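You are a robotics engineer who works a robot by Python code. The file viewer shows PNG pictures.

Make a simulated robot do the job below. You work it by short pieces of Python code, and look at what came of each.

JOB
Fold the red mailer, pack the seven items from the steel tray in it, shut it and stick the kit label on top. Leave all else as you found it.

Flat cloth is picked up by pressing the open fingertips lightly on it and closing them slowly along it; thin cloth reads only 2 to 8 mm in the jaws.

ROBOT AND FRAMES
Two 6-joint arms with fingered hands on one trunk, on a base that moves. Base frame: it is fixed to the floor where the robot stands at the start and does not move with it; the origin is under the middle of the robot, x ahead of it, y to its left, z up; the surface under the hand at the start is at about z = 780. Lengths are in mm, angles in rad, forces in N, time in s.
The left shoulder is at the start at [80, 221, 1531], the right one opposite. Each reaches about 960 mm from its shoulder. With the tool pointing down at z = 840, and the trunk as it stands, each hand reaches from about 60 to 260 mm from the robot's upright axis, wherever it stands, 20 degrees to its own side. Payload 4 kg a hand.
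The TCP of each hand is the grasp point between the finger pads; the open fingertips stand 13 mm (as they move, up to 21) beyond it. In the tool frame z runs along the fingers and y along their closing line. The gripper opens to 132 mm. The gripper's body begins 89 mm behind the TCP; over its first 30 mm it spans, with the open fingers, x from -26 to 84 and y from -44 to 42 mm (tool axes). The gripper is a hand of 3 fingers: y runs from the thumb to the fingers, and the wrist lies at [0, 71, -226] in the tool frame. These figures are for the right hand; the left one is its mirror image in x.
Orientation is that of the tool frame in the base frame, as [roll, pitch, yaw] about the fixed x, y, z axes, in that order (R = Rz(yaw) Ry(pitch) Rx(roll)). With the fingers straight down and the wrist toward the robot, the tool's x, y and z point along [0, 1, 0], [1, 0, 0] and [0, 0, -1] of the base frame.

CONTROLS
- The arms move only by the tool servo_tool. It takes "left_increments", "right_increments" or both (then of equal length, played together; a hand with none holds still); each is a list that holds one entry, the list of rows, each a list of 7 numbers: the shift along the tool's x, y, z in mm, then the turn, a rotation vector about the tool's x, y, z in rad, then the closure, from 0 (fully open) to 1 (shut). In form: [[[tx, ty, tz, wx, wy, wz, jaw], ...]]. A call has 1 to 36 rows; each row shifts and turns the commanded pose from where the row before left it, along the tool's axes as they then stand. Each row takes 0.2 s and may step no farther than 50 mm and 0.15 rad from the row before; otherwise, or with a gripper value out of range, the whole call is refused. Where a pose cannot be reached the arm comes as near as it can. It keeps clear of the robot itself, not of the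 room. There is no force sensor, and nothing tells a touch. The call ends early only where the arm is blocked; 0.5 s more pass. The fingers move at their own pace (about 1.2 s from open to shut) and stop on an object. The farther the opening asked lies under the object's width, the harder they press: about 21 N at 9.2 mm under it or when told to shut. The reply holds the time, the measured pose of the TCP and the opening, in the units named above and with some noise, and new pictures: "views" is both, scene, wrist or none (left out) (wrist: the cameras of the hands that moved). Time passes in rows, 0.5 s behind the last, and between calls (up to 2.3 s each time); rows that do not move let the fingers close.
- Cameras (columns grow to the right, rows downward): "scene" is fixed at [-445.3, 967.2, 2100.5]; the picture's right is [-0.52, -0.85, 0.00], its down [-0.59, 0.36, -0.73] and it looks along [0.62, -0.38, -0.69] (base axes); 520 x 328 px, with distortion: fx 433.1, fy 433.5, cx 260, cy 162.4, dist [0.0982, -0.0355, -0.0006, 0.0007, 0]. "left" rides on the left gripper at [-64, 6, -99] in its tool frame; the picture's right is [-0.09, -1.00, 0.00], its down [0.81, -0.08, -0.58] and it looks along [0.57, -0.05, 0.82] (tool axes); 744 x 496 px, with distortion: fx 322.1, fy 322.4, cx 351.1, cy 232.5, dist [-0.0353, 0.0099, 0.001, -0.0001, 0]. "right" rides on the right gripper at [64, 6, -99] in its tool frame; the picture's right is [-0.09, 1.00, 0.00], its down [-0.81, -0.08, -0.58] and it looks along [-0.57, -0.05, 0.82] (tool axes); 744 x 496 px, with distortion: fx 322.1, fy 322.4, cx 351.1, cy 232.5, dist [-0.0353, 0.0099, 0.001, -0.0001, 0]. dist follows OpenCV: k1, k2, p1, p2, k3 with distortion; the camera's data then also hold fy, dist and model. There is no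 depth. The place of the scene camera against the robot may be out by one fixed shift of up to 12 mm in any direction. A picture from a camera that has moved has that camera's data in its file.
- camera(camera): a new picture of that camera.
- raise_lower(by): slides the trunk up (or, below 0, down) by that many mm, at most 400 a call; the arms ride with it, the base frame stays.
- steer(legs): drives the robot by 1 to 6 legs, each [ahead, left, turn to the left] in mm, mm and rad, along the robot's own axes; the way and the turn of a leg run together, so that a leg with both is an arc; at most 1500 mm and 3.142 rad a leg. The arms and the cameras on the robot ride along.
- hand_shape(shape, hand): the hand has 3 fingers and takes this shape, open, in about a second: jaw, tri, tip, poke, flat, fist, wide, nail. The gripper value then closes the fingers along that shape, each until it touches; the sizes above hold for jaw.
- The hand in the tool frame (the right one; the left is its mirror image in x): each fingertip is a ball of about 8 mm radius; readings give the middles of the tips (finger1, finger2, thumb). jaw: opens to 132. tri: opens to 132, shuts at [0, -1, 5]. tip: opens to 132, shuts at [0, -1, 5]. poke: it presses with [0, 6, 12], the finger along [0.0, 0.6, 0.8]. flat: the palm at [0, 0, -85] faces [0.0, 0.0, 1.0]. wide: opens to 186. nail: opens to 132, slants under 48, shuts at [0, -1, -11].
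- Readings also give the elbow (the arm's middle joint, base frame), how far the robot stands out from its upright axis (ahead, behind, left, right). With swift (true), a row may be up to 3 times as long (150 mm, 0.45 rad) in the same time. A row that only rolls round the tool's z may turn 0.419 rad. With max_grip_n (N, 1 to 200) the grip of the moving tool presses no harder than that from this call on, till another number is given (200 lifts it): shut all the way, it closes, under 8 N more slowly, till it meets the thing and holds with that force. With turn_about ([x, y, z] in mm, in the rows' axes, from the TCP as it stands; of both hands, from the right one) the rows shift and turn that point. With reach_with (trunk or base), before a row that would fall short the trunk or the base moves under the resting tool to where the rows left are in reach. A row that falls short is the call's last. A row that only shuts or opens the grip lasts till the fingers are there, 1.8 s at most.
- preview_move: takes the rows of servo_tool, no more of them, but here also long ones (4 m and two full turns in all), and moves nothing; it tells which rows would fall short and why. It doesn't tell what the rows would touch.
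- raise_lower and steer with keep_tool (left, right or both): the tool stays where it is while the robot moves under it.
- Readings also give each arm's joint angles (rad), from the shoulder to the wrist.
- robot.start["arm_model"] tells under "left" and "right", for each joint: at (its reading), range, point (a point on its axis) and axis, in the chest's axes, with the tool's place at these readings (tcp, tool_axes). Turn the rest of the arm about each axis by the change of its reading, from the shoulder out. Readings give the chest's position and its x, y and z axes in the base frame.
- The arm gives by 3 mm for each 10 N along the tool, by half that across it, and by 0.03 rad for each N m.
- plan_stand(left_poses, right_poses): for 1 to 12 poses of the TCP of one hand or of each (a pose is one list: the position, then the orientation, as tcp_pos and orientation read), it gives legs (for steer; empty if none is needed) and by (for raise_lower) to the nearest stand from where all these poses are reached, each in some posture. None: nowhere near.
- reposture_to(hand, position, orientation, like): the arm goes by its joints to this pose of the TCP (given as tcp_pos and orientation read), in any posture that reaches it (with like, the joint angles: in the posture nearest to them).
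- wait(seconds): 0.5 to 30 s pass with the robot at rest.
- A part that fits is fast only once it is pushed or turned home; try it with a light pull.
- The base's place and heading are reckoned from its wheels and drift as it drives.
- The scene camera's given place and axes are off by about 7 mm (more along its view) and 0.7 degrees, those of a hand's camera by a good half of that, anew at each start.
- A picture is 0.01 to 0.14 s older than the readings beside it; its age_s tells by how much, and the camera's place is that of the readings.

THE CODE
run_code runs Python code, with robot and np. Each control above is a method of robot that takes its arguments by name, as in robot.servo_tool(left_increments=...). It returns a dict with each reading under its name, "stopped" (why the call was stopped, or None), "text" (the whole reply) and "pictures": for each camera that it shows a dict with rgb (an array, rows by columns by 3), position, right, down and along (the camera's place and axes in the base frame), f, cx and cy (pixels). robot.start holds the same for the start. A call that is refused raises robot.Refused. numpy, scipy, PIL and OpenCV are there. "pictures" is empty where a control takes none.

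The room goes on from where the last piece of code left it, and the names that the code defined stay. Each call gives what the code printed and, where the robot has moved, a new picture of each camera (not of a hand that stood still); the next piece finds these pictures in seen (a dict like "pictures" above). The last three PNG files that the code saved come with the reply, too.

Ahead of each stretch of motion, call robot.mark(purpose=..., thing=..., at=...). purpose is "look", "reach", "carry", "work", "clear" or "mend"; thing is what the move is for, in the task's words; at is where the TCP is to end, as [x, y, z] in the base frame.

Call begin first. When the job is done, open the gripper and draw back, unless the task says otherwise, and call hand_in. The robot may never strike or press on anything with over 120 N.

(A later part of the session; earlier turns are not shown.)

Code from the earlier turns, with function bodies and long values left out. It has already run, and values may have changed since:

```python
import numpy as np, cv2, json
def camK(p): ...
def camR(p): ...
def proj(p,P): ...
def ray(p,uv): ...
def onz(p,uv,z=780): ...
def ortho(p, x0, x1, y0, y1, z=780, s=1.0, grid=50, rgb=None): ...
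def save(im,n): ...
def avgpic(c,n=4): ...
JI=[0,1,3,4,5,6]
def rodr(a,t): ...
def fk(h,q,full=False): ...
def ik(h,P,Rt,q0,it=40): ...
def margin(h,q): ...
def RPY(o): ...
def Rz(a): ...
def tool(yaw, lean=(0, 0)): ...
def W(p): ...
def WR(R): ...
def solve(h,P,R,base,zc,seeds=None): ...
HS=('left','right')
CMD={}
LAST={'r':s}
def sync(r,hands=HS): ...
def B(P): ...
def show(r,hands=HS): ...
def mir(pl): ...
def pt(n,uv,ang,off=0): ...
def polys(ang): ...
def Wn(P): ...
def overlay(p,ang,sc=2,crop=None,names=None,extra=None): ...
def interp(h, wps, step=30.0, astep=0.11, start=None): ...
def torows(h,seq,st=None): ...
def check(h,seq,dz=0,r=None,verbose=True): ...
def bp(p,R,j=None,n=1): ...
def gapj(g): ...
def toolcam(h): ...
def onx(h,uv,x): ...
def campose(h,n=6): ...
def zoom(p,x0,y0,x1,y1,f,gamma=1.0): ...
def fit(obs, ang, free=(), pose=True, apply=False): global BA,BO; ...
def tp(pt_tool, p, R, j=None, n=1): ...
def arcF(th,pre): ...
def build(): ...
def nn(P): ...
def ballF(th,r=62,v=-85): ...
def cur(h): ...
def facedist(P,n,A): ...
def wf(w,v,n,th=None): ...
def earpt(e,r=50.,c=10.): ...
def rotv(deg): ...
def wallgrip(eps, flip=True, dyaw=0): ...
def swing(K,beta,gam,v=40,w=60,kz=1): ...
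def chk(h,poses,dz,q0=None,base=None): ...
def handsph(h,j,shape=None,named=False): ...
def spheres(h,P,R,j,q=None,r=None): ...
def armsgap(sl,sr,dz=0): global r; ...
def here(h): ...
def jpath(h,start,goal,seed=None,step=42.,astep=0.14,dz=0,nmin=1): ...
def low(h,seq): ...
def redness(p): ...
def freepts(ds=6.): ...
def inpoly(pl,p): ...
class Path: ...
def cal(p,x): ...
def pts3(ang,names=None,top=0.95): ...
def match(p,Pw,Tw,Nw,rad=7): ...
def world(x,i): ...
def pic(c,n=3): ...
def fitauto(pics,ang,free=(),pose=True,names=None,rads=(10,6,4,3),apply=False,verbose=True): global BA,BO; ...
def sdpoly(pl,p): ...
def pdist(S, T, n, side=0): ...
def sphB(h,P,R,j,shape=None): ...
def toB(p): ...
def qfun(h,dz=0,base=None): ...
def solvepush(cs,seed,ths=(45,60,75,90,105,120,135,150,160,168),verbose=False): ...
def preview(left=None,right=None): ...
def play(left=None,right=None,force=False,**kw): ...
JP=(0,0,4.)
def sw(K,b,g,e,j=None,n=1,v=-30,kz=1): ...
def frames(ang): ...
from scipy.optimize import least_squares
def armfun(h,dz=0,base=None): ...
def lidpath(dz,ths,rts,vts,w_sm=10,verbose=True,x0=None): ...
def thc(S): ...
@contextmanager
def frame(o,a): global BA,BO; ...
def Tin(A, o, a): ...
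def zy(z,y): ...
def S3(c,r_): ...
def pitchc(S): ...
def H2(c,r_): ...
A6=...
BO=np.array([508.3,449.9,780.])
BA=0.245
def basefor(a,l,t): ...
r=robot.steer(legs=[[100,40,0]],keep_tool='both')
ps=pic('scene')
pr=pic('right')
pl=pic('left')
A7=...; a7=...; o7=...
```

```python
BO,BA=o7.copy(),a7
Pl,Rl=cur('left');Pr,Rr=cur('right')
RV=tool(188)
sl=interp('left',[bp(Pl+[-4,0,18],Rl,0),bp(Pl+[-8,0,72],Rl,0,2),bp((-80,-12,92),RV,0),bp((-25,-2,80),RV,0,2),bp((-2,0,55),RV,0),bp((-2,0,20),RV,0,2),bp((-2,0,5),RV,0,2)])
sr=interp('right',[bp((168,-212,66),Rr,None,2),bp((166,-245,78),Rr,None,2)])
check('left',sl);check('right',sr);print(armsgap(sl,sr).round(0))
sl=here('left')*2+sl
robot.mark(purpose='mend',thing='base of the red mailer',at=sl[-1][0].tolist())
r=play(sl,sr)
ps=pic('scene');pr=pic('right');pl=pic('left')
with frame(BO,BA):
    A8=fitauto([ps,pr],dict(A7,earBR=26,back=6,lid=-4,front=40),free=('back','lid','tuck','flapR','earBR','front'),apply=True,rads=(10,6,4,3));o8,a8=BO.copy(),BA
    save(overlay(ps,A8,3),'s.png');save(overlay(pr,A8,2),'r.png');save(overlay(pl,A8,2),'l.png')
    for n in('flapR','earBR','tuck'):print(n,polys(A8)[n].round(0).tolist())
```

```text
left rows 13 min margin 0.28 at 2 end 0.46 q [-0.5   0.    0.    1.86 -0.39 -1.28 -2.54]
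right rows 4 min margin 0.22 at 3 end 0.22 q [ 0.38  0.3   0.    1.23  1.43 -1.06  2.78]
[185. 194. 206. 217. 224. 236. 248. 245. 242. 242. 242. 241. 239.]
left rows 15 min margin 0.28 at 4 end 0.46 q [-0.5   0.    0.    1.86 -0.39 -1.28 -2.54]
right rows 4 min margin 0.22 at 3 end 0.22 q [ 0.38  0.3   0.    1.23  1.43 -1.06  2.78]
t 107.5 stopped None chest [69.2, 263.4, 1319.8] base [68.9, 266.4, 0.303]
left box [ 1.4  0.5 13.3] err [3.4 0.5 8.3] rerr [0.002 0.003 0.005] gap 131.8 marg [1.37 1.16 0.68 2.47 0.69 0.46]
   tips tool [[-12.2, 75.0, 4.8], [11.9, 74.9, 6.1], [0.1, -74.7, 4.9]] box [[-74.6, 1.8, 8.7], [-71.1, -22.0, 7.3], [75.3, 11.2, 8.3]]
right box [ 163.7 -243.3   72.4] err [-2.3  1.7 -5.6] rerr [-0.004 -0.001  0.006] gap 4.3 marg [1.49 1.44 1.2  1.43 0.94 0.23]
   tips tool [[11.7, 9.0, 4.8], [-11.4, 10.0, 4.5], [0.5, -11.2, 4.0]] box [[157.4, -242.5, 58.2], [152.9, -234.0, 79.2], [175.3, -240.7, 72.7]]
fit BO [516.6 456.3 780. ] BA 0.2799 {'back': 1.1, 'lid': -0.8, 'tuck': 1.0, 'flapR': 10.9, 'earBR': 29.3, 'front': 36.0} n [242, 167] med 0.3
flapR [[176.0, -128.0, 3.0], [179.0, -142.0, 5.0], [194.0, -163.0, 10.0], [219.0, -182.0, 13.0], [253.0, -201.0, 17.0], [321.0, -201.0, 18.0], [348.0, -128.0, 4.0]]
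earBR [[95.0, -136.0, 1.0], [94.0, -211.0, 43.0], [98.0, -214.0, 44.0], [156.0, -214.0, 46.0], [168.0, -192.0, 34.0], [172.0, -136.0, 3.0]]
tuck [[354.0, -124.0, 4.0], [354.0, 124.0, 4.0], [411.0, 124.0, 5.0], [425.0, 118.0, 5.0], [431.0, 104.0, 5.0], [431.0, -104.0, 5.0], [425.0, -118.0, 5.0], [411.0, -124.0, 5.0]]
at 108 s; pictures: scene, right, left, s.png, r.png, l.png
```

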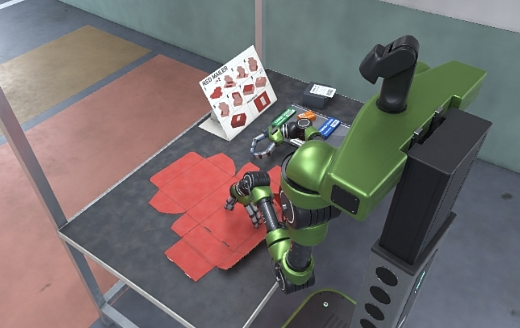

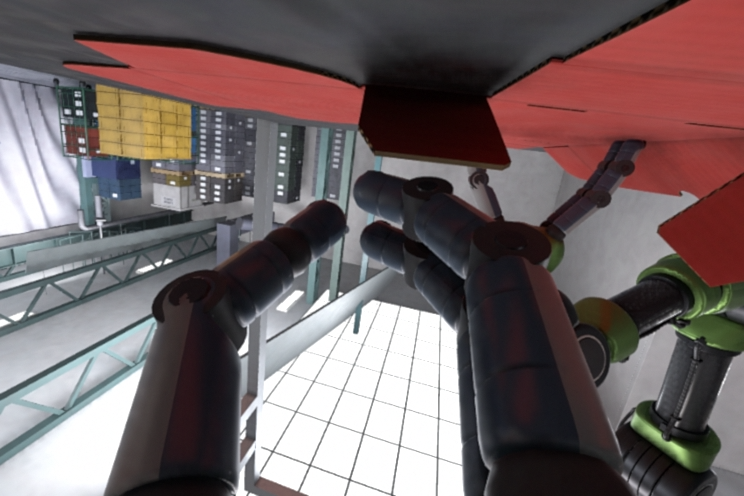

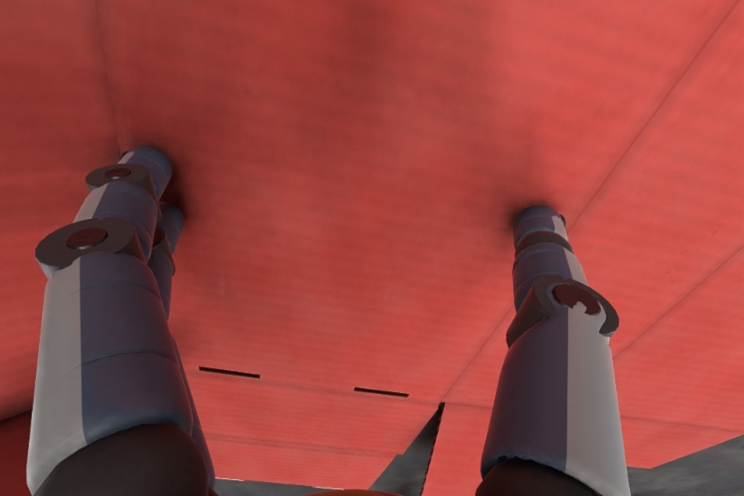

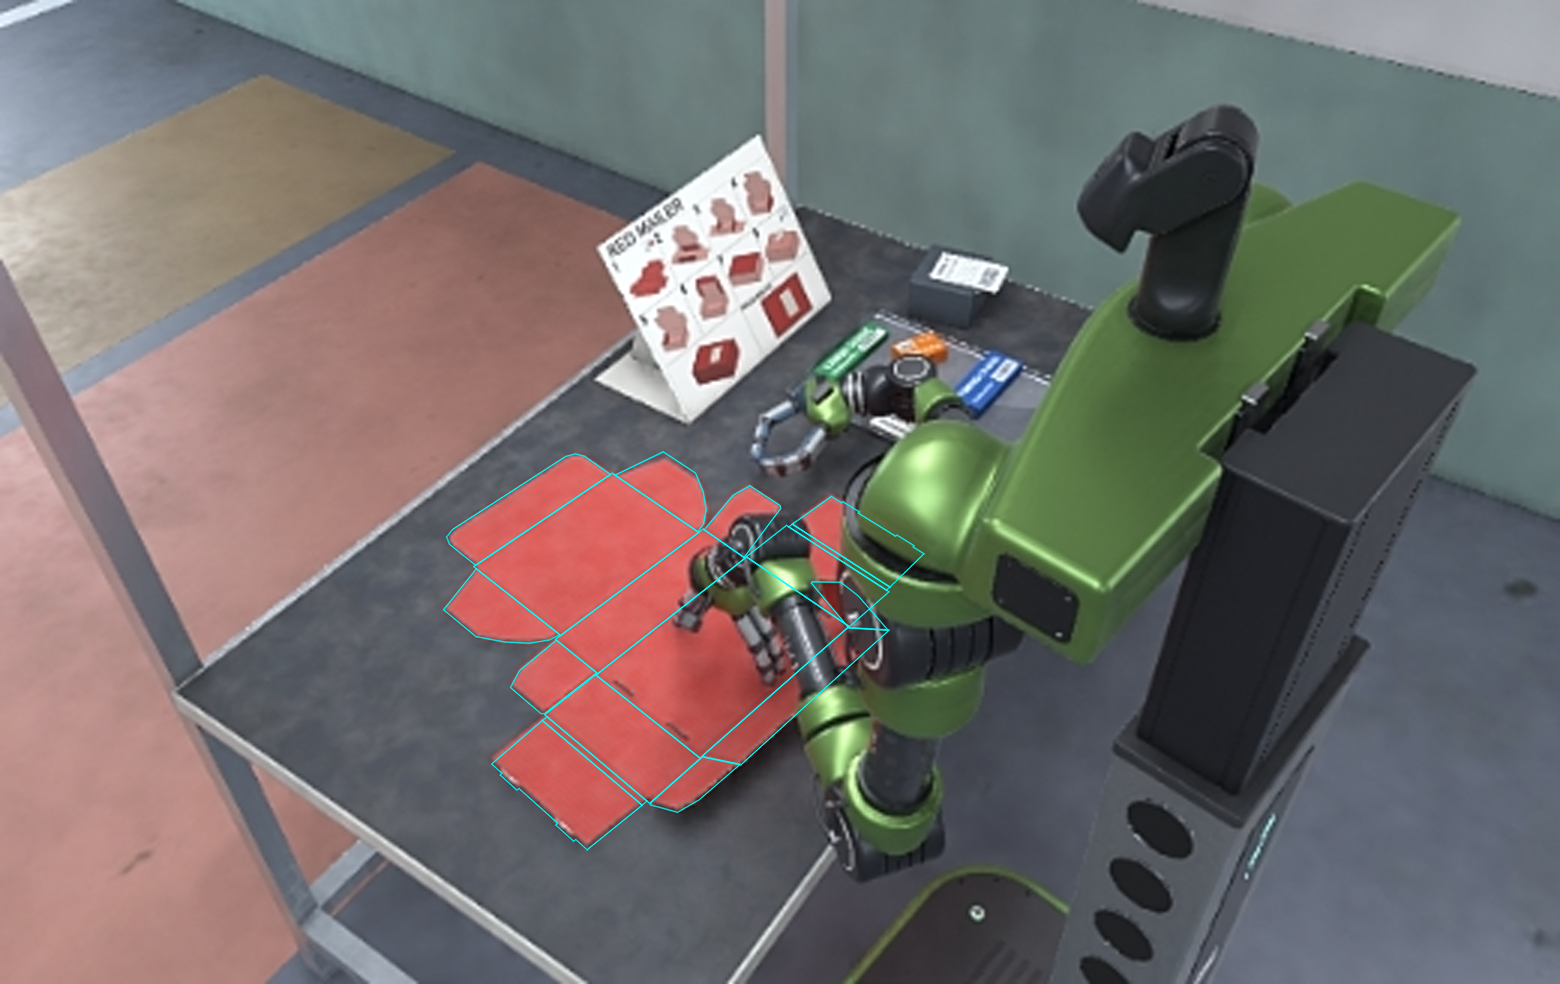

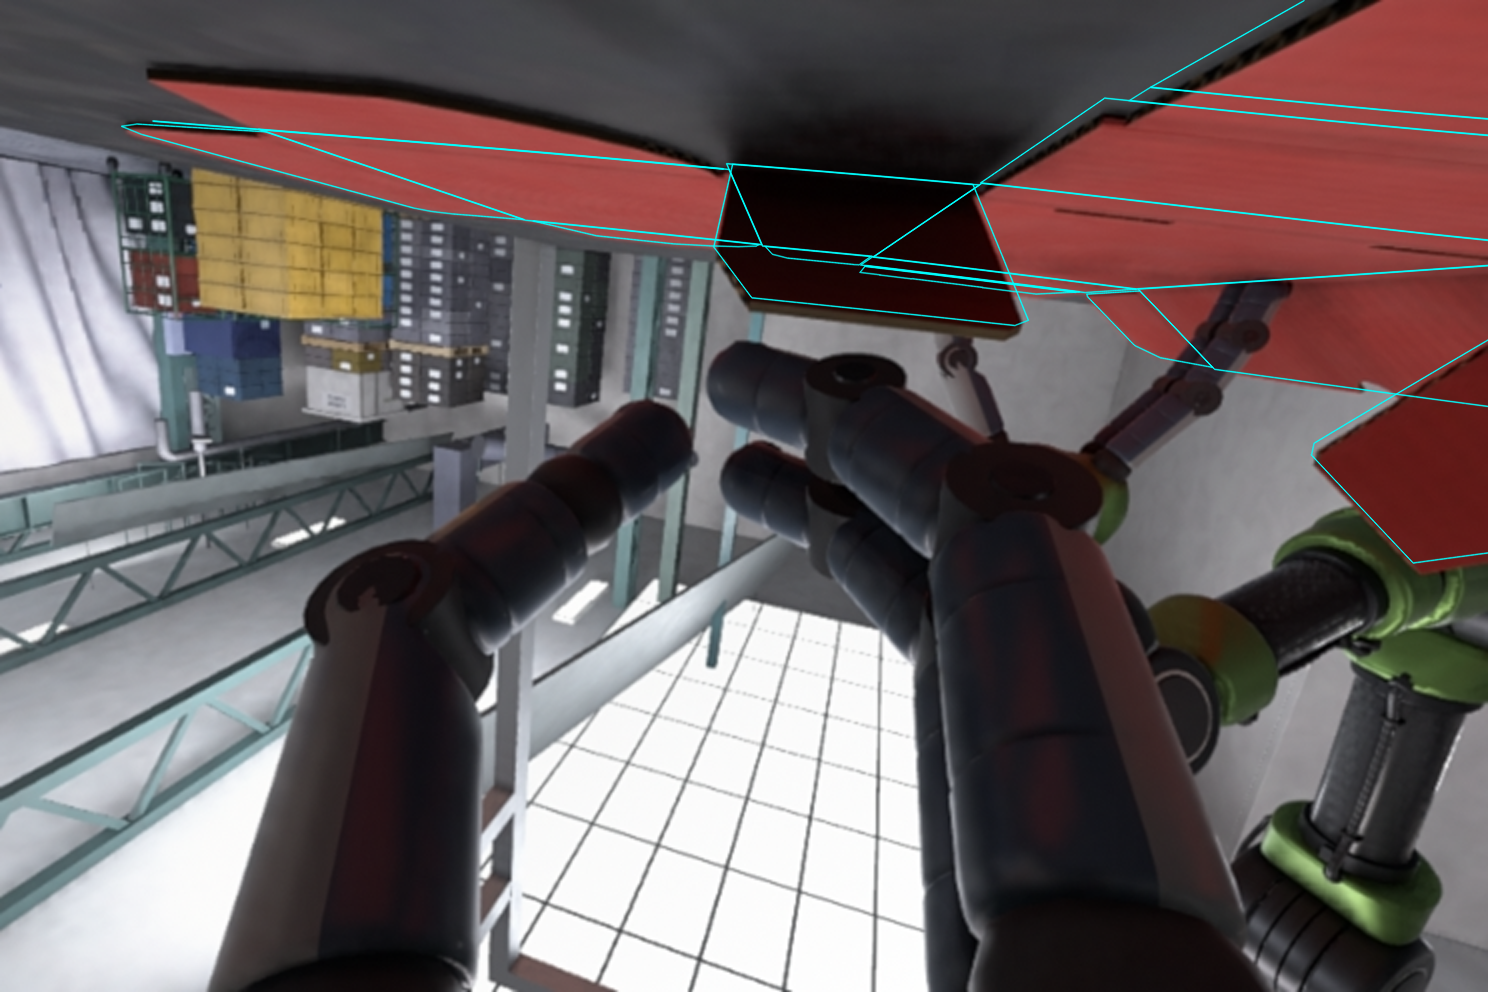

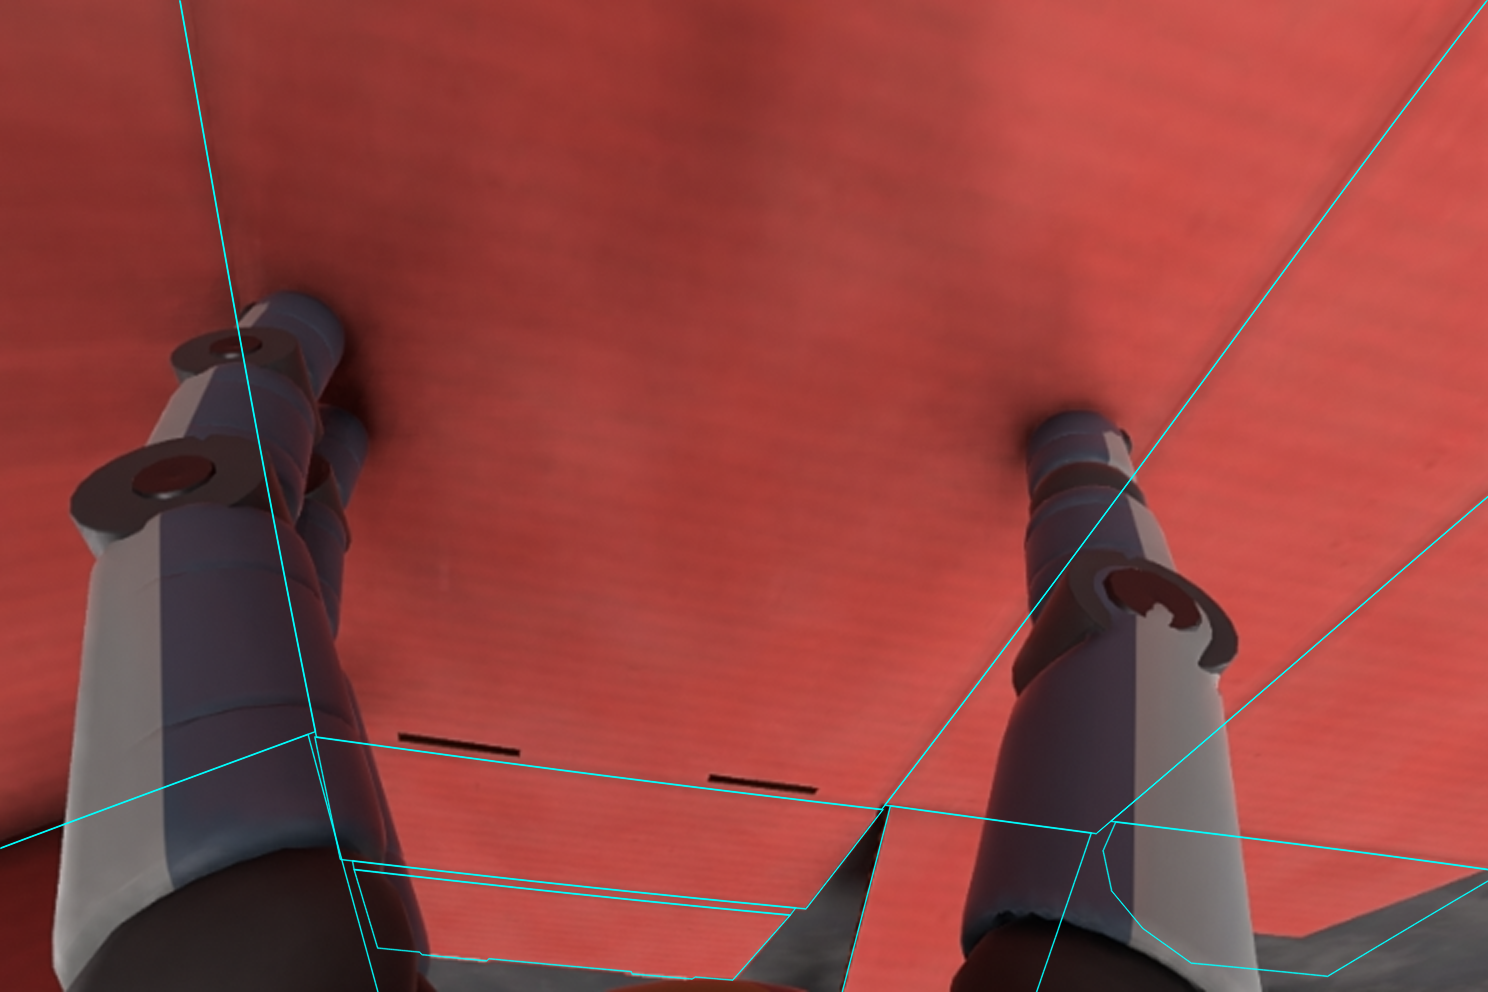

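```python
BO,BA=o8.copy(),a8
A8=dict(A8,flapR=0,back=0,lid=0,tuck=0)
f,inv=armfun('right',0)
def earframe(th,e,w=50,s=68,n='earBR'):
    T=frames({'back':th,n:e});Rm,t=T[n];sg=-1 if n[-1]=='R' else 1
    return Rm@np.array([93+w,sg*(136.5+s),0])+t,Rm[:,2]
Sl=spheres('left',W(cur('left')[0]),WR(cur('left')[1]),0,np.array(r['left_joint angles']));Sl[:,:3]=[B(p) for p in Sl[:,:3]]
def gapS(A_,B_): return (np.linalg.norm(A_[:,None,:3]-B_[None,:,:3],axis=2)-A_[:,None,3]-B_[None,:,3])
for e in (62,):
  for lean0,fol in((0,0.6),(15,0.5),(25,0.45)):
    prev=inv(np.array([140,-170,60.]),tool(-95,(15,15)),[0.3,0.3,0,1.3,0.8,-1.6,1.4])[0][JI];print(e,lean0,fol)
    for th in(0,20,40,60,85):
        p,n=earframe(th,e);T=frames({'back':th,'earBR':e,'front':36,'earFR':104})
        def res(x):
            P,R,q,FA=f(x);S=sphB('right',P,R,1,'jaw');m=margin('right',q);m[2]=min(m[2],q[3]-0.3);SA=np.r_[S,FA]
            ln=np.degrees(np.arctan2(R[0,2],-R[2,2]))
            o=[(P+R@JP-p),(R[:,1]+n)*40,[(ln-lean0-fol*th)*0.3],np.minimum(0,m-0.2)*200,[min(0,q[1]+0.35)*100],np.minimum(0,gapS(SA,Sl).min(1)-15)]
            o+=[np.minimum(0,pdist(SA,T,k)-8) for k in('lid','flapR','back','earFR')]+[(x-prev)*1]
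            return np.concatenate(o)
        so=least_squares(res,prev,max_nfev=60);prev=so.x;P,R,q,FA=f(prev)
        print(th,P.round(0),'z',R[:,2].round(2),'y',R[:,1].round(2),'mis %.0f'%np.degrees(np.arccos(-R[:,1]@n)),'cost %.0f'%so.cost,'q',prev.round(2))
```

```text
62 0 0.6
code84:21: RuntimeWarning: invalid value encountered in arccos
  print(th,P.round(0),'z',R[:,2].round(2),'y',R[:,1].round(2),'mis %.0f'%np.degrees(np.arccos(-R[:,1]@n)),'cost %.0f'%so.cost,'q',prev.round(2))
0 [ 143. -170.   65.] z [ 0.    0.47 -0.88] y [-0.   -0.88 -0.47] mis nan cost 0 q [ 0.13  0.47  1.22  1.2  -1.72  1.65]
20 [ 119. -170.   78.] z [ 0.18  0.47 -0.87] y [ 0.16 -0.88 -0.44] mis nan cost 0 q [ 0.14  0.32  1.49  1.21 -1.73  1.51]
40 [  91. -170.   82.] z [ 0.36  0.46 -0.81] y [ 0.3  -0.88 -0.36] mis nan cost 0 q [ 0.15  0.16  1.7   1.19 -1.72  1.31]
60 [  64. -170.   77.] z [ 0.53  0.44 -0.73] y [ 0.41 -0.88 -0.23] mis nan cost 0 q [ 0.16  0.    1.84  1.16 -1.66  1.06]
85 [  35. -170.   58.] z [ 0.71  0.4  -0.58] y [ 0.47 -0.88 -0.04] mis nan cost 0 q [ 0.16 -0.18  1.92  1.12 -1.52  0.67]
62 15 0.5
0 [ 142. -170.   64.] z [ 0.23  0.46 -0.86] y [-0.   -0.88 -0.47] mis nan cost 0 q [ 0.14  0.31  1.45  1.2  -1.57  1.56]
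20 [ 118. -170.   78.] z [ 0.37  0.47 -0.8 ] y [ 0.16 -0.88 -0.44] mis nan cost 0 q [ 0.15  0.19  1.62  1.23 -1.59  1.38]
40 [  91. -170.   82.] z [ 0.51  0.47 -0.72] y [ 0.3  -0.88 -0.36] mis nan cost 0 q [ 0.17  0.07  1.76  1.23 -1.6   1.16]
60 [  63. -170.   77.] z [ 0.63  0.46 -0.63] y [ 0.41 -0.88 -0.23] mis nan cost 0 q [ 0.18 -0.06  1.85  1.22 -1.57  0.9 ]
85 [  34. -170.   58.] z [ 0.76  0.43 -0.49] y [ 0.47 -0.88 -0.04] mis nan cost 0 q [ 0.18 -0.22  1.89  1.2  -1.47  0.53]
62 25 0.45
0 [ 141. -170.   64.] z [ 0.38  0.43 -0.82] y [-0.   -0.88 -0.47] mis nan cost 0 q [ 0.13  0.22  1.55  1.2  -1.45  1.47]
20 [ 117. -170.   77.] z [ 0.5   0.46 -0.74] y [ 0.16 -0.88 -0.44] mis nan cost 0 q [ 0.16  0.11  1.68  1.25 -1.48  1.27]
40 [  90. -170.   82.] z [ 0.6   0.47 -0.65] y [ 0.3  -0.88 -0.36] mis nan cost 0 q [ 0.18  0.    1.78  1.28 -1.51  1.04]
60 [  63. -170.   77.] z [ 0.7   0.47 -0.55] y [ 0.41 -0.88 -0.23] mis nan cost 0 q [ 0.19 -0.11  1.84  1.28 -1.5   0.78]
85 [  34. -170.   58.] z [ 0.8   0.44 -0.41] y [ 0.47 -0.88 -0.04] mis nan cost 0 q [ 0.2  -0.24  1.85  1.27 -1.44  0.4 ]
at 108 s; pictures: none, as the robot has not moved
```

```python
def fing(p,R,g,n=1): return tp((0,8+g/2,5),p,R,gapj(g),n)
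RP=zy((0.17,0.47,-0.86),(0,-0.88,-0.47))
p62,n62=earframe(0,62)
wps=[bp((135,-234,94),RP,gapj(44)),fing((143,-232,30),RP,44,2),fing((143,-205,28),RP,44,1),fing((143,-194,45),RP,34,1),fing(p62-n62*9.5,RP,16,2),tp(JP,p62,RP,1.0,3)]
sr=interp('right',wps,astep=0.14)
T=frames({'earBR':30,'front':36,'earFR':104})
print(len(sr),low('right',sr).round(0),[round(pdist(sphB('right',*toB(p)),T,'earBR').min()) for p in sr],armsgap(here('left'),sr).round(0))
robot.mark(purpose='reach',thing='right back ear of the red mailer',at=sr[-1][0].tolist())
r=play(None,sr,max_grip_n=14)
ps=pic('scene');pr=pic('right');pl=pic('left')
A9=dict(A8,earBR=62)
save(overlay(pr,A9,2),'r.png');save(overlay(pl,A9,2),'l.png')
```

```text
21 [44. 54. 54. 54. 54. 54. 54. 55. 56. 58. 58. 59. 36. 14. 12. 29. 36. 43. 44. 45. 46.] [27, 27, 27, 28, 29, 28, 28, 28, 30, 32, 34, 37, 18, 15, -4, -4, 6, 15, 14, 14, 13] [236. 233. 231. 230. 230. 231. 229. 224. 218. 212. 205. 197. 190. 185. 161. 158. 155. 151. 153. 155. 157.]
right rows 21 min margin 0.26 at 11 end 0.40 q [ 0.14  0.35  0.    1.39  1.21 -1.61  1.58]
t 112.4 stopped None chest [69.4, 263.7, 1319.8] base [69.0, 266.4, 0.303]
right box [ 141.6 -167.4   59.4] err [-0.7  2.9 -5.1] rerr [-0.001 -0.002  0.003] gap 18.9 marg [1.73 1.49 1.16 1.65 0.4  1.43]
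   tips tool [[11.6, 12.4, 2.0], [-11.5, 10.3, 2.2], [-0.3, -8.1, -1.7]] box [[153.5, -178.2, 53.5], [130.7, -174.5, 50.8], [141.0, -161.1, 64.7]]
at 112 s; pictures: scene, right, r.png, l.png
```

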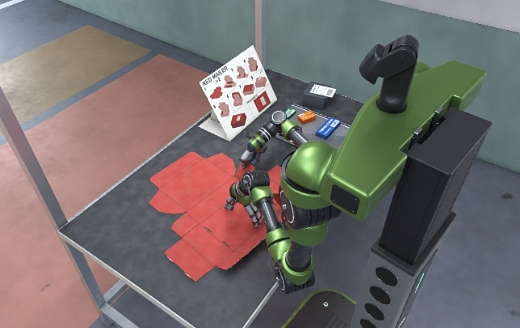

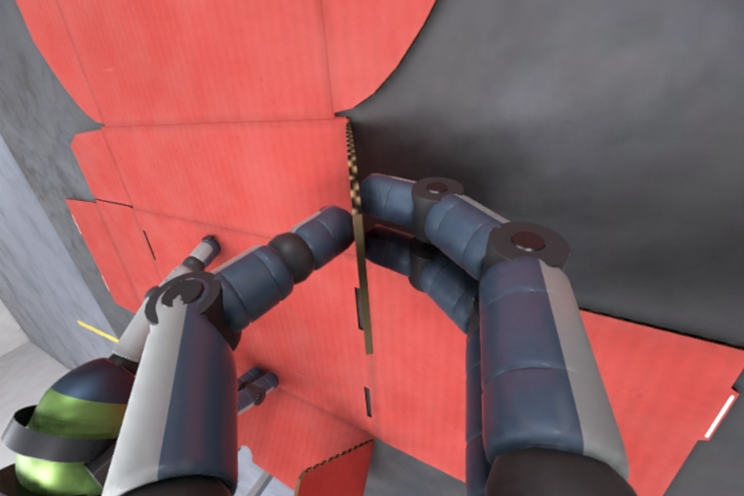

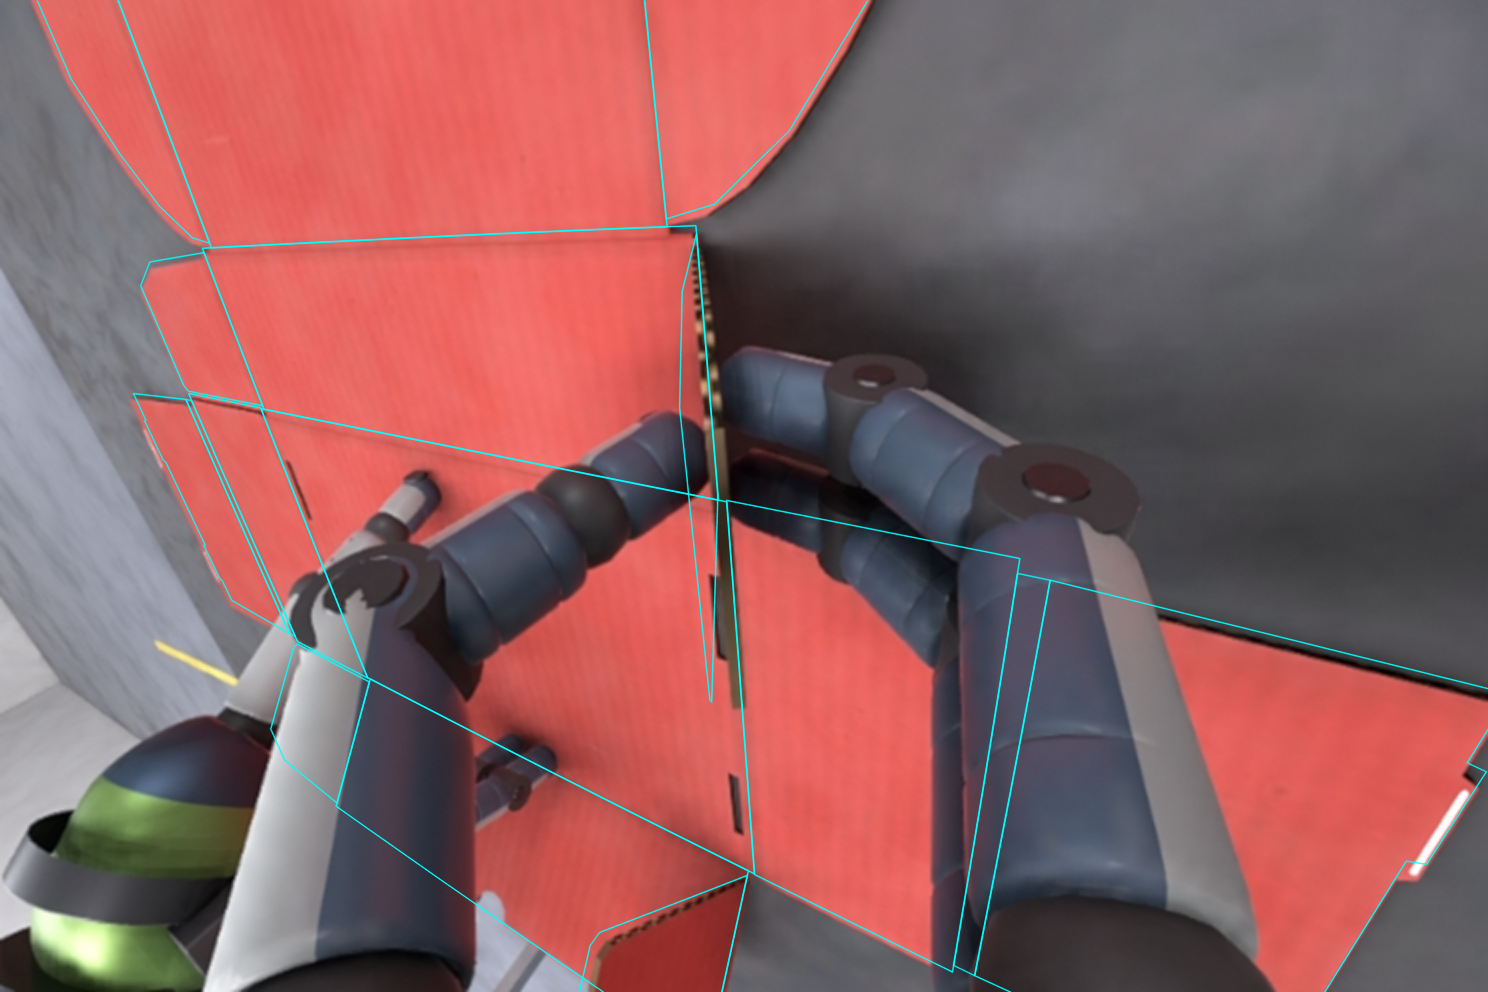

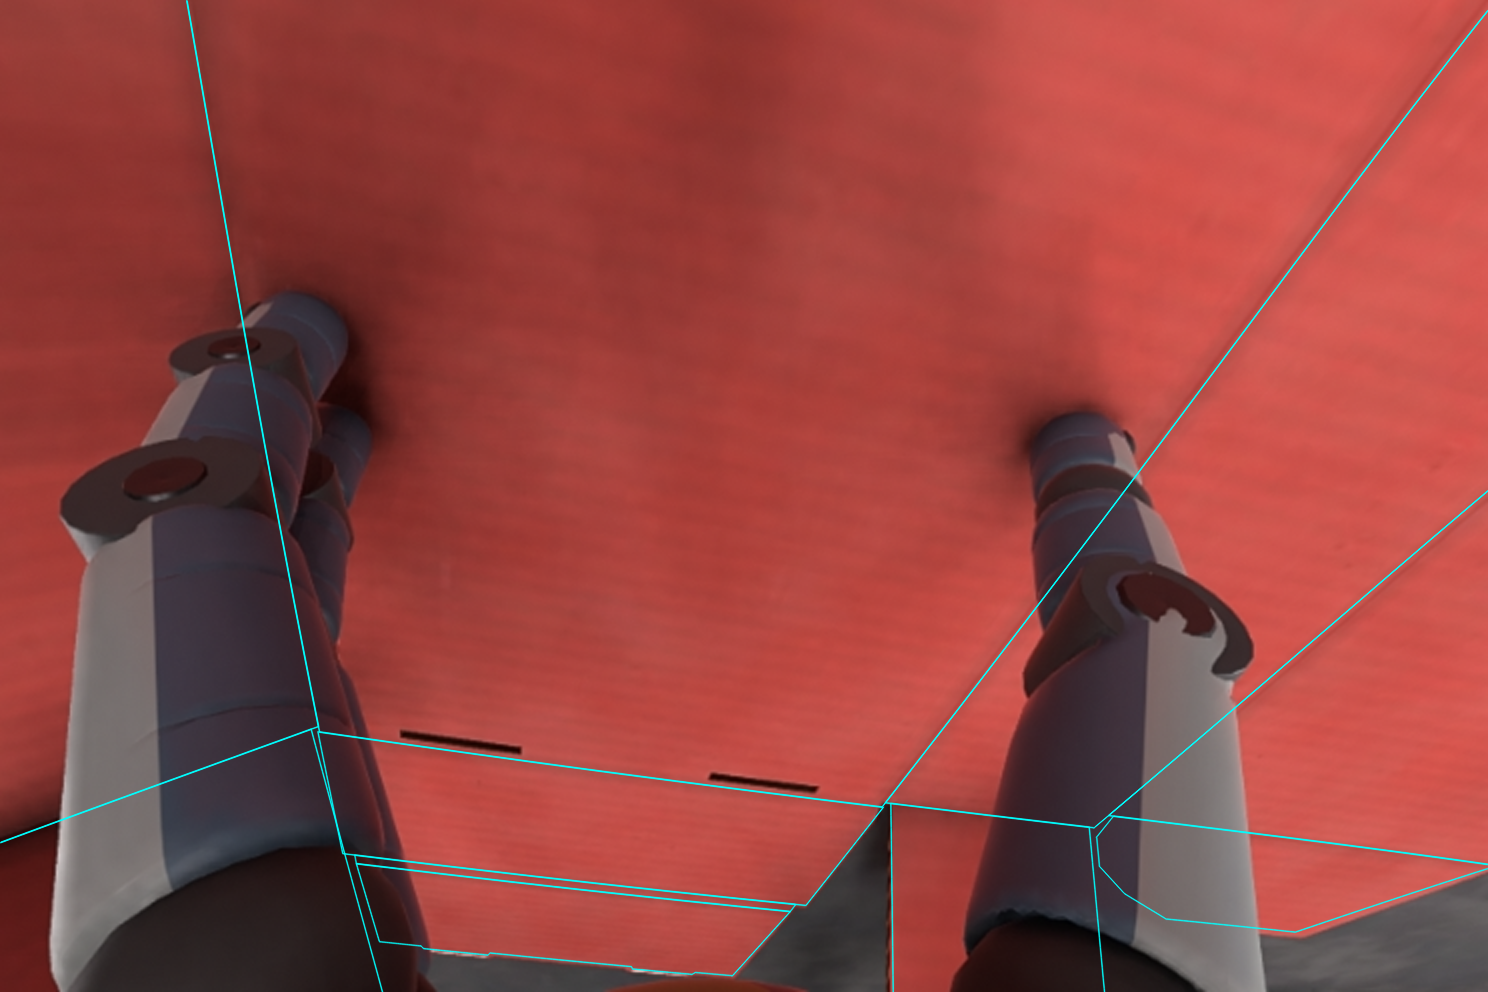

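```python
CMD['right']=(np.array(r['right_tcp_pos']),CMD['right'][1])
def earpose(th,e=62,w=48.5,s=66,fol=0.55,j=None,n=1):
    p,nn=earframe(th,e,w,s);a=np.radians(11+fol*th);y=-nn
    z=np.array([np.sin(a),0,-np.cos(a)]);z[1]=-(z[0]*y[0]+z[2]*y[2])/y[1]
    return tp(JP,p,zy(z,y),j,n)
sr=interp('right',[earpose(t) for t in(4,10,18,26,34,42,50,58,66,73,79,84,87)],astep=0.15)
print(len(sr),armsgap(here('left'),sr).round(0))
robot.mark(purpose='work',thing='back wall of the red mailer',at=sr[-1][0].tolist())
r=play(None,sr)
ps=pic('scene');pr=pic('right');pl=pic('left')
A9=dict(A8,earBR=62,back=87)
save(overlay(pr,A9,2),'r.png');save(overlay(ps,A9,3),'s.png')
```

```text
13 [150. 143. 133. 125. 117. 111. 107. 105. 104. 106. 108. 111. 110.]
right rows 13 min margin 0.38 at 3 end 0.55 q [ 0.18 -0.22  0.    1.88  1.2  -1.45  0.49]
t 115.7 stopped None chest [68.9, 263.7, 1319.8] base [69.0, 266.4, 0.303]
right box [  34.1 -172.1   55.9] err [-0.2 -2.9  1.5] rerr [ 0.001 -0.013  0.003] gap 8.4 marg [1.68 0.92 0.68 1.66 0.55 2.53]
   tips tool [[11.5, 9.3, 3.1], [-11.9, 8.7, 4.0], [0.0, -6.0, 1.4]] box [[45.6, -176.6, 64.5], [36.4, -180.5, 43.4], [32.3, -166.2, 55.4]]
at 116 s; pictures: scene, right, r.png, s.png
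```

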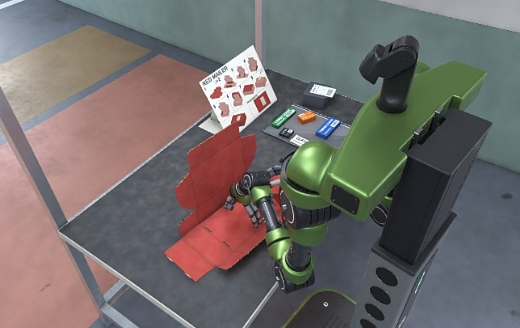

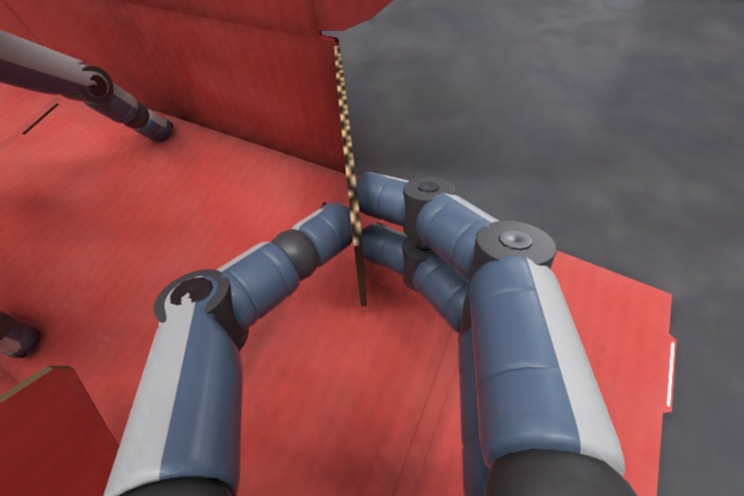

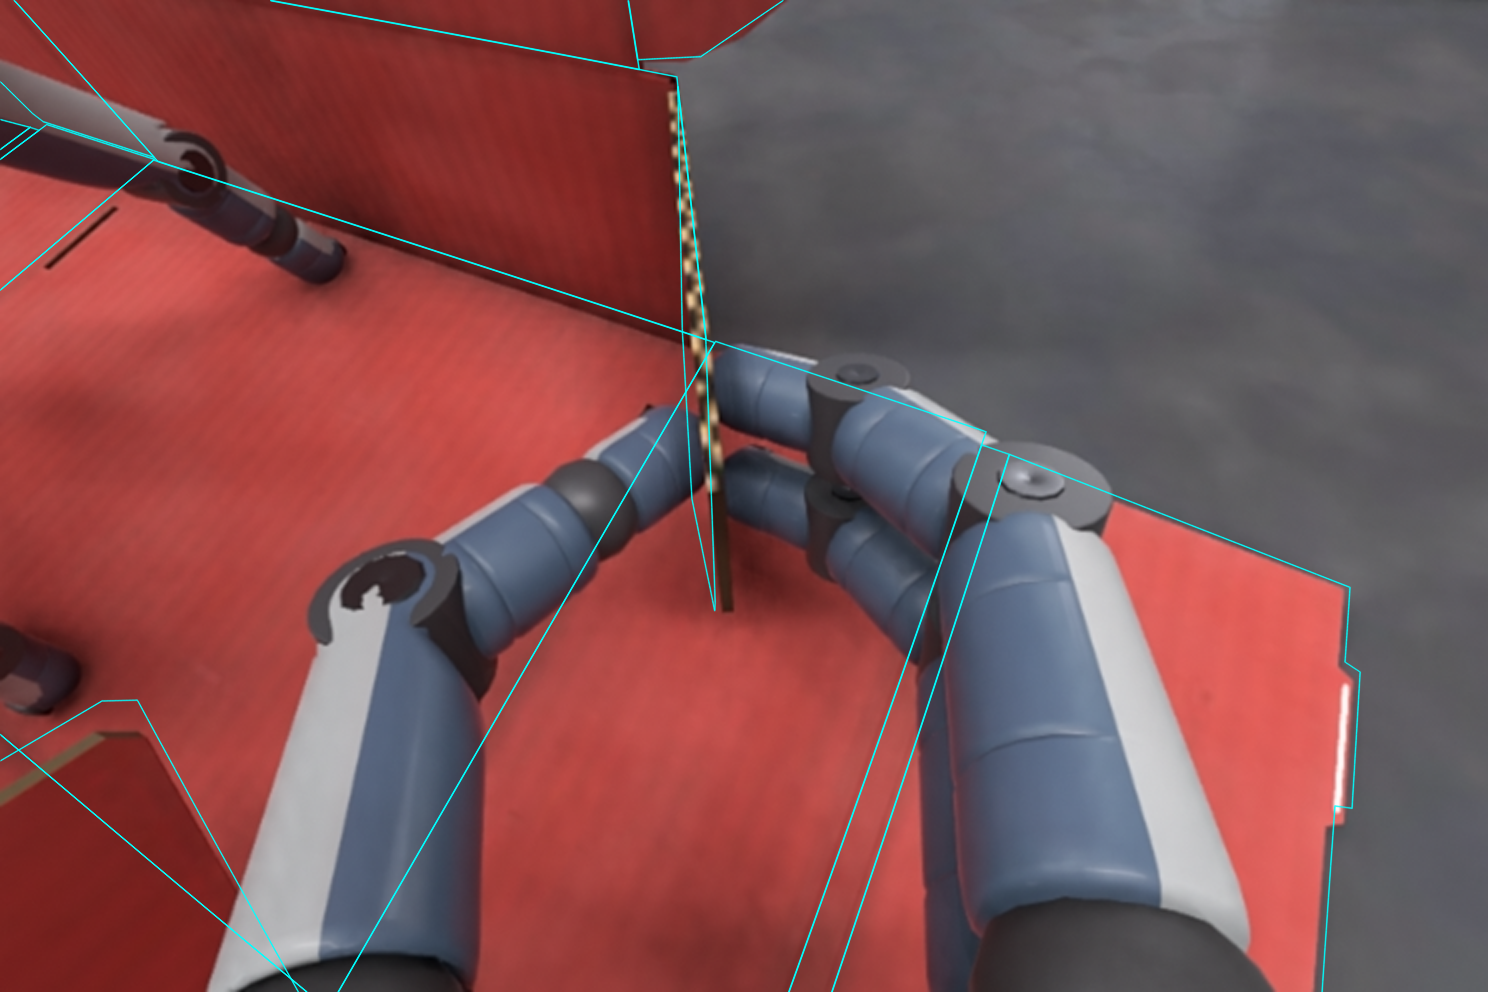

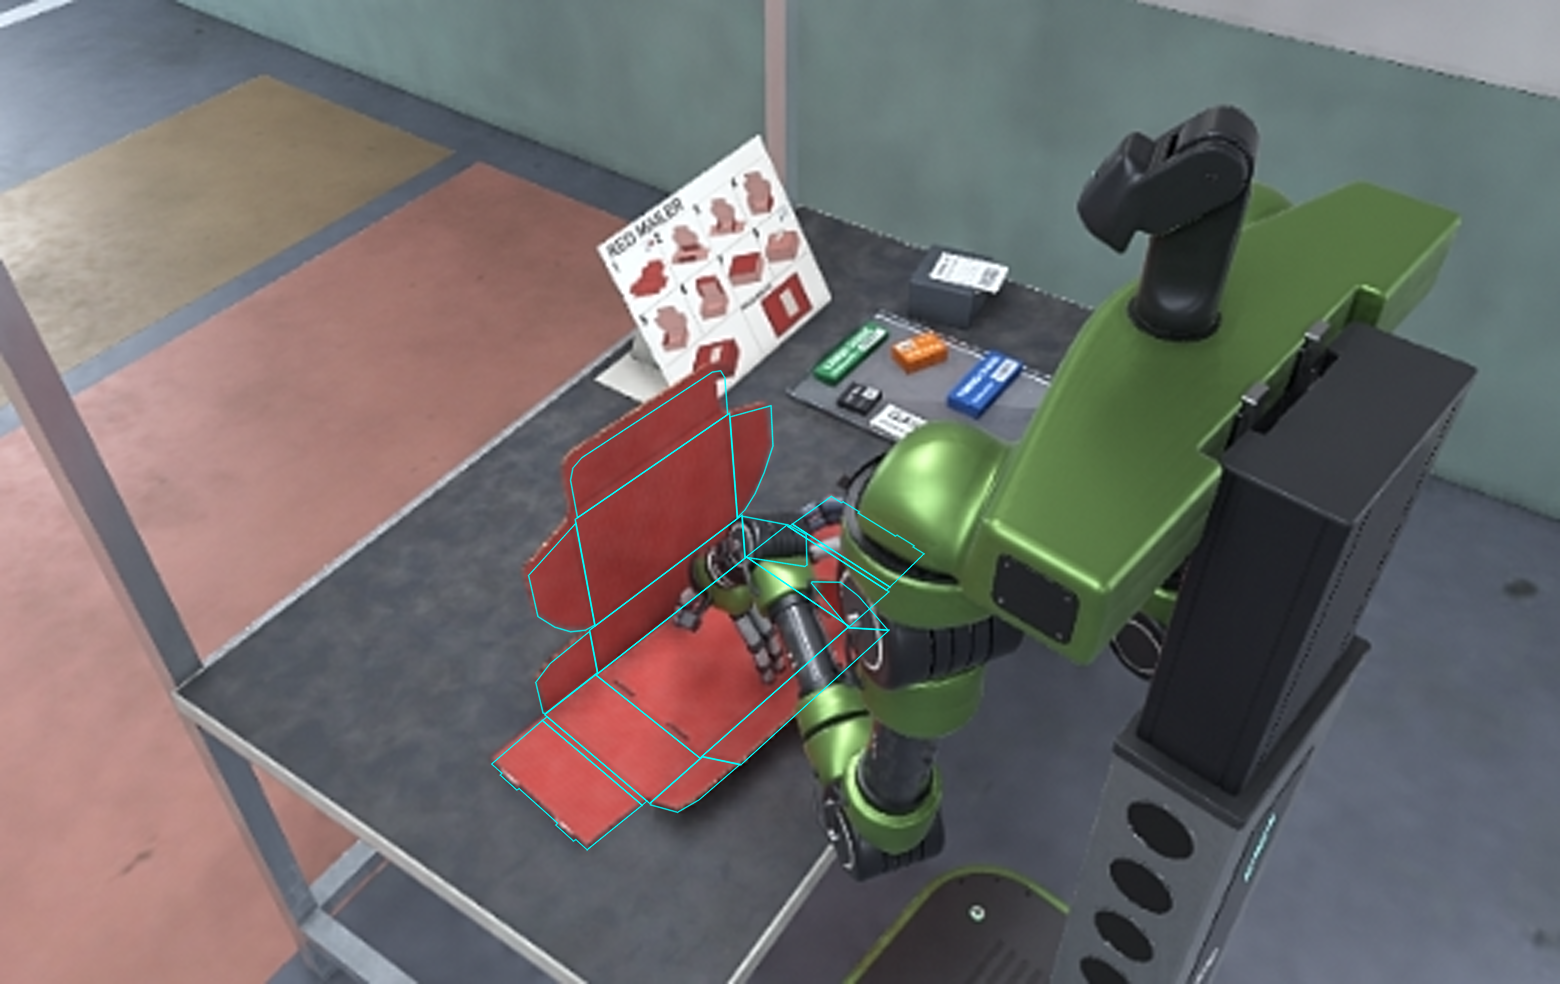

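```python
f,inv=armfun('right',0)
def pinchpath(rr,vv,ths,x0,dz=0,ear=lambda th:np.interp(th,[100,150],[33,5]),wm=25,verbose=True,flap=12):
    f,inv=armfun('right',dz);prev=x0;out=[]
    for th in ths:
        T=frames({'back':th,'earBR':ear(th),'front':36,'earFR':100,'flapR':flap});T0_=frames({'back':th})
        Rm,t=T0_['lid'];p=Rm@np.array([93+rr,vv,0])+t;n=Rm[:,2]
        def res(x):
            P,R,q,FA=f(x);S=sphB('right',P,R,0.98,'jaw');m=margin('right',q);m[2]=min(m[2],q[3]-0.3);SA=np.r_[S,FA]
            o=[(P+R@JP-p),(R[:,1]+n)*wm,np.minimum(0,m-0.2)*200,[min(0,q[1]+0.35)*100],np.minimum(0,SA[:,2]-SA[:,3]-8)]
            o+=[np.minimum(0,pdist(SA,T,k)-mg) for k,mg in(('earBR',3),('earFR',8),('tuck',8))]+[np.minimum(0,pdist(SA[27:],T,'flapR')-3),(x-prev)*4]
            return np.concatenate(o)
        so=least_squares(res,prev,max_nfev=60);prev=so.x;P,R,q,FA=f(prev);S=sphB('right',P,R,0.98,'jaw')
        if verbose: print(th,P.round(0),'z',R[:,2].round(2),'y',R[:,1].round(2),'mis %.0f'%np.degrees(np.arccos(min(1,-R[:,1]@n))),'cost %.0f'%so.cost,'q',prev.round(2),'flap %.0f ear %.0f low %.0f'%(pdist(S[[2,3,4,5,6,7,8,11,12,13,14,15,16,17,20,21,22,23,24,25,26]],T,'flapR').min(),pdist(S,T,'earBR').min(),(S[:,2]-S[:,3]).min()))
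        out.append((th,P,R,q))
    return out
x0=np.array([0.14,0.47,1.22,1.2,-1.72,1.65])
for rr,vv in((112,-140),(130,-150)):
    print(rr,vv);o=pinchpath(rr,vv,[28,45,60,75,90,105,120,135,145,155],x0)
```

```text
112 -140
28 [ 190. -143.   56.] z [ 0.41  0.86 -0.3 ] y [ 0.3  -0.44 -0.85] mis 27 cost 85 q [ 0.19  0.59  0.5   1.84 -1.75  0.66] flap 7 ear 11 low 8
45 [ 170. -143.   81.] z [ 0.48  0.86 -0.16] y [ 0.5  -0.42 -0.75] mis 27 cost 70 q [ 0.2   0.46  0.73  1.88 -1.81  0.51] flap 8 ear 10 low 8
60 [ 147. -143.   99.] z [ 0.56  0.82 -0.04] y [ 0.64 -0.47 -0.61] mis 31 cost 89 q [ 0.2   0.33  0.94  1.89 -1.81  0.33] flap 6 ear 8 low 8
75 [ 120. -143.  109.] z [0.62 0.78 0.08] y [ 0.74 -0.54 -0.4 ] mis 35 cost 116 q [ 0.2   0.22  1.1   1.84 -1.81  0.09] flap 5 ear 6 low 8
90 [  91. -142.  113.] z [ 0.61  0.79 -0.05] y [ 0.79 -0.61  0.04] mis 37 cost 132 q [ 0.22  0.11  1.43  1.5  -1.82 -0.04] flap 4 ear 14 low 70
105 [  62. -142.  110.] z [ 0.64  0.71 -0.3 ] y [ 0.74 -0.44  0.51] mis 32 cost 102 q [ 0.17 -0.01  1.83  1.01 -1.81 -0.09] flap -14 ear 19 low 89
120 [  38. -144.  101.] z [ 0.62  0.71 -0.34] y [ 0.77 -0.63  0.09] mis 44 cost 207 q [ 0.21 -0.05  1.78  1.28 -1.83  0.25] flap 4 ear 12 low 80
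135 [  15. -146.   83.] z [ 0.61  0.74 -0.28] y [ 0.74 -0.42  0.52] mis 27 cost 103 q [ 0.21 -0.12  1.85  1.01 -1.83 -0.23] flap 5 ear 14 low 62
145 [   1. -144.   68.] z [ 0.52  0.79 -0.33] y [ 0.61 -0.07  0.79] mis 5 cost 12 q [ 0.17 -0.13  1.91  0.72 -1.81 -0.61] flap -0 ear 15 low 38
155 [ -10. -143.   49.] z [ 0.49  0.83 -0.26] y [0.45 0.01 0.89] mis 2 cost 1 q [ 0.18 -0.17  1.87  0.69 -1.69 -0.89] flap -1 ear 14 low 12
130 -150
28 [ 205. -153.   64.] z [ 0.47  0.84 -0.27] y [ 0.27 -0.43 -0.86] mis 27 cost 86 q [ 0.2   0.59  0.5   1.9  -1.71  0.65] flap 9 ear 22 low 8
45 [ 183. -153.   94.] z [ 0.52  0.85 -0.11] y [ 0.5  -0.4  -0.77] mis 26 cost 66 q [ 0.21  0.49  0.69  1.94 -1.81  0.49] flap 10 ear 22 low 8
60 [ 156. -153.  114.] z [0.59 0.81 0.02] y [ 0.63 -0.44 -0.63] mis 30 cost 86 q [ 0.21  0.34  0.92  1.96 -1.81  0.33] flap 8 ear 19 low 8
75 [ 124. -152.  126.] z [0.63 0.76 0.14] y [ 0.73 -0.52 -0.44] mis 35 cost 117 q [ 0.21  0.22  1.1   1.93 -1.81  0.11] flap 7 ear 17 low 8
90 [  91. -152.  131.] z [0.63 0.78 0.02] y [ 0.78 -0.63 -0.02] mis 39 cost 142 q [ 0.25  0.1   1.44  1.59 -1.82 -0.02] flap 6 ear 33 low 69
105 [  57. -152.  127.] z [ 0.66  0.7  -0.26] y [ 0.71 -0.48  0.51] mis 35 cost 118 q [ 0.2  -0.03  1.88  1.05 -1.81 -0.08] flap -6 ear 37 low 105
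120 [  25. -153.  115.] z [ 0.67  0.64 -0.37] y [ 0.64 -0.26  0.72] mis 23 cost 53 q [ 0.13 -0.13  2.06  0.75 -1.81 -0.22] flap -9 ear 38 low 89
135 [  -4. -154.   96.] z [ 0.61  0.7  -0.38] y [ 0.58 -0.06  0.81] mis 10 cost 21 q [ 0.14 -0.19  2.08  0.64 -1.81 -0.48] flap 8 ear 39 low 67
145 [ -16. -153.   77.] z [ 0.57  0.71 -0.4 ] y [ 0.58 -0.    0.82] mis 0 cost 0 q [ 0.14 -0.21  2.06  0.6  -1.8  -0.56] flap 0 ear 34 low 49
155 [ -27. -153.   57.] z [ 0.63  0.71 -0.31] y [0.43 0.   0.9 ] mis 0 cost 1 q [ 0.15 -0.31  2.04  0.6  -1.57 -0.73] flap -0 ear 34 low 22
at 116 s; pictures: none, as the robot has not moved
```

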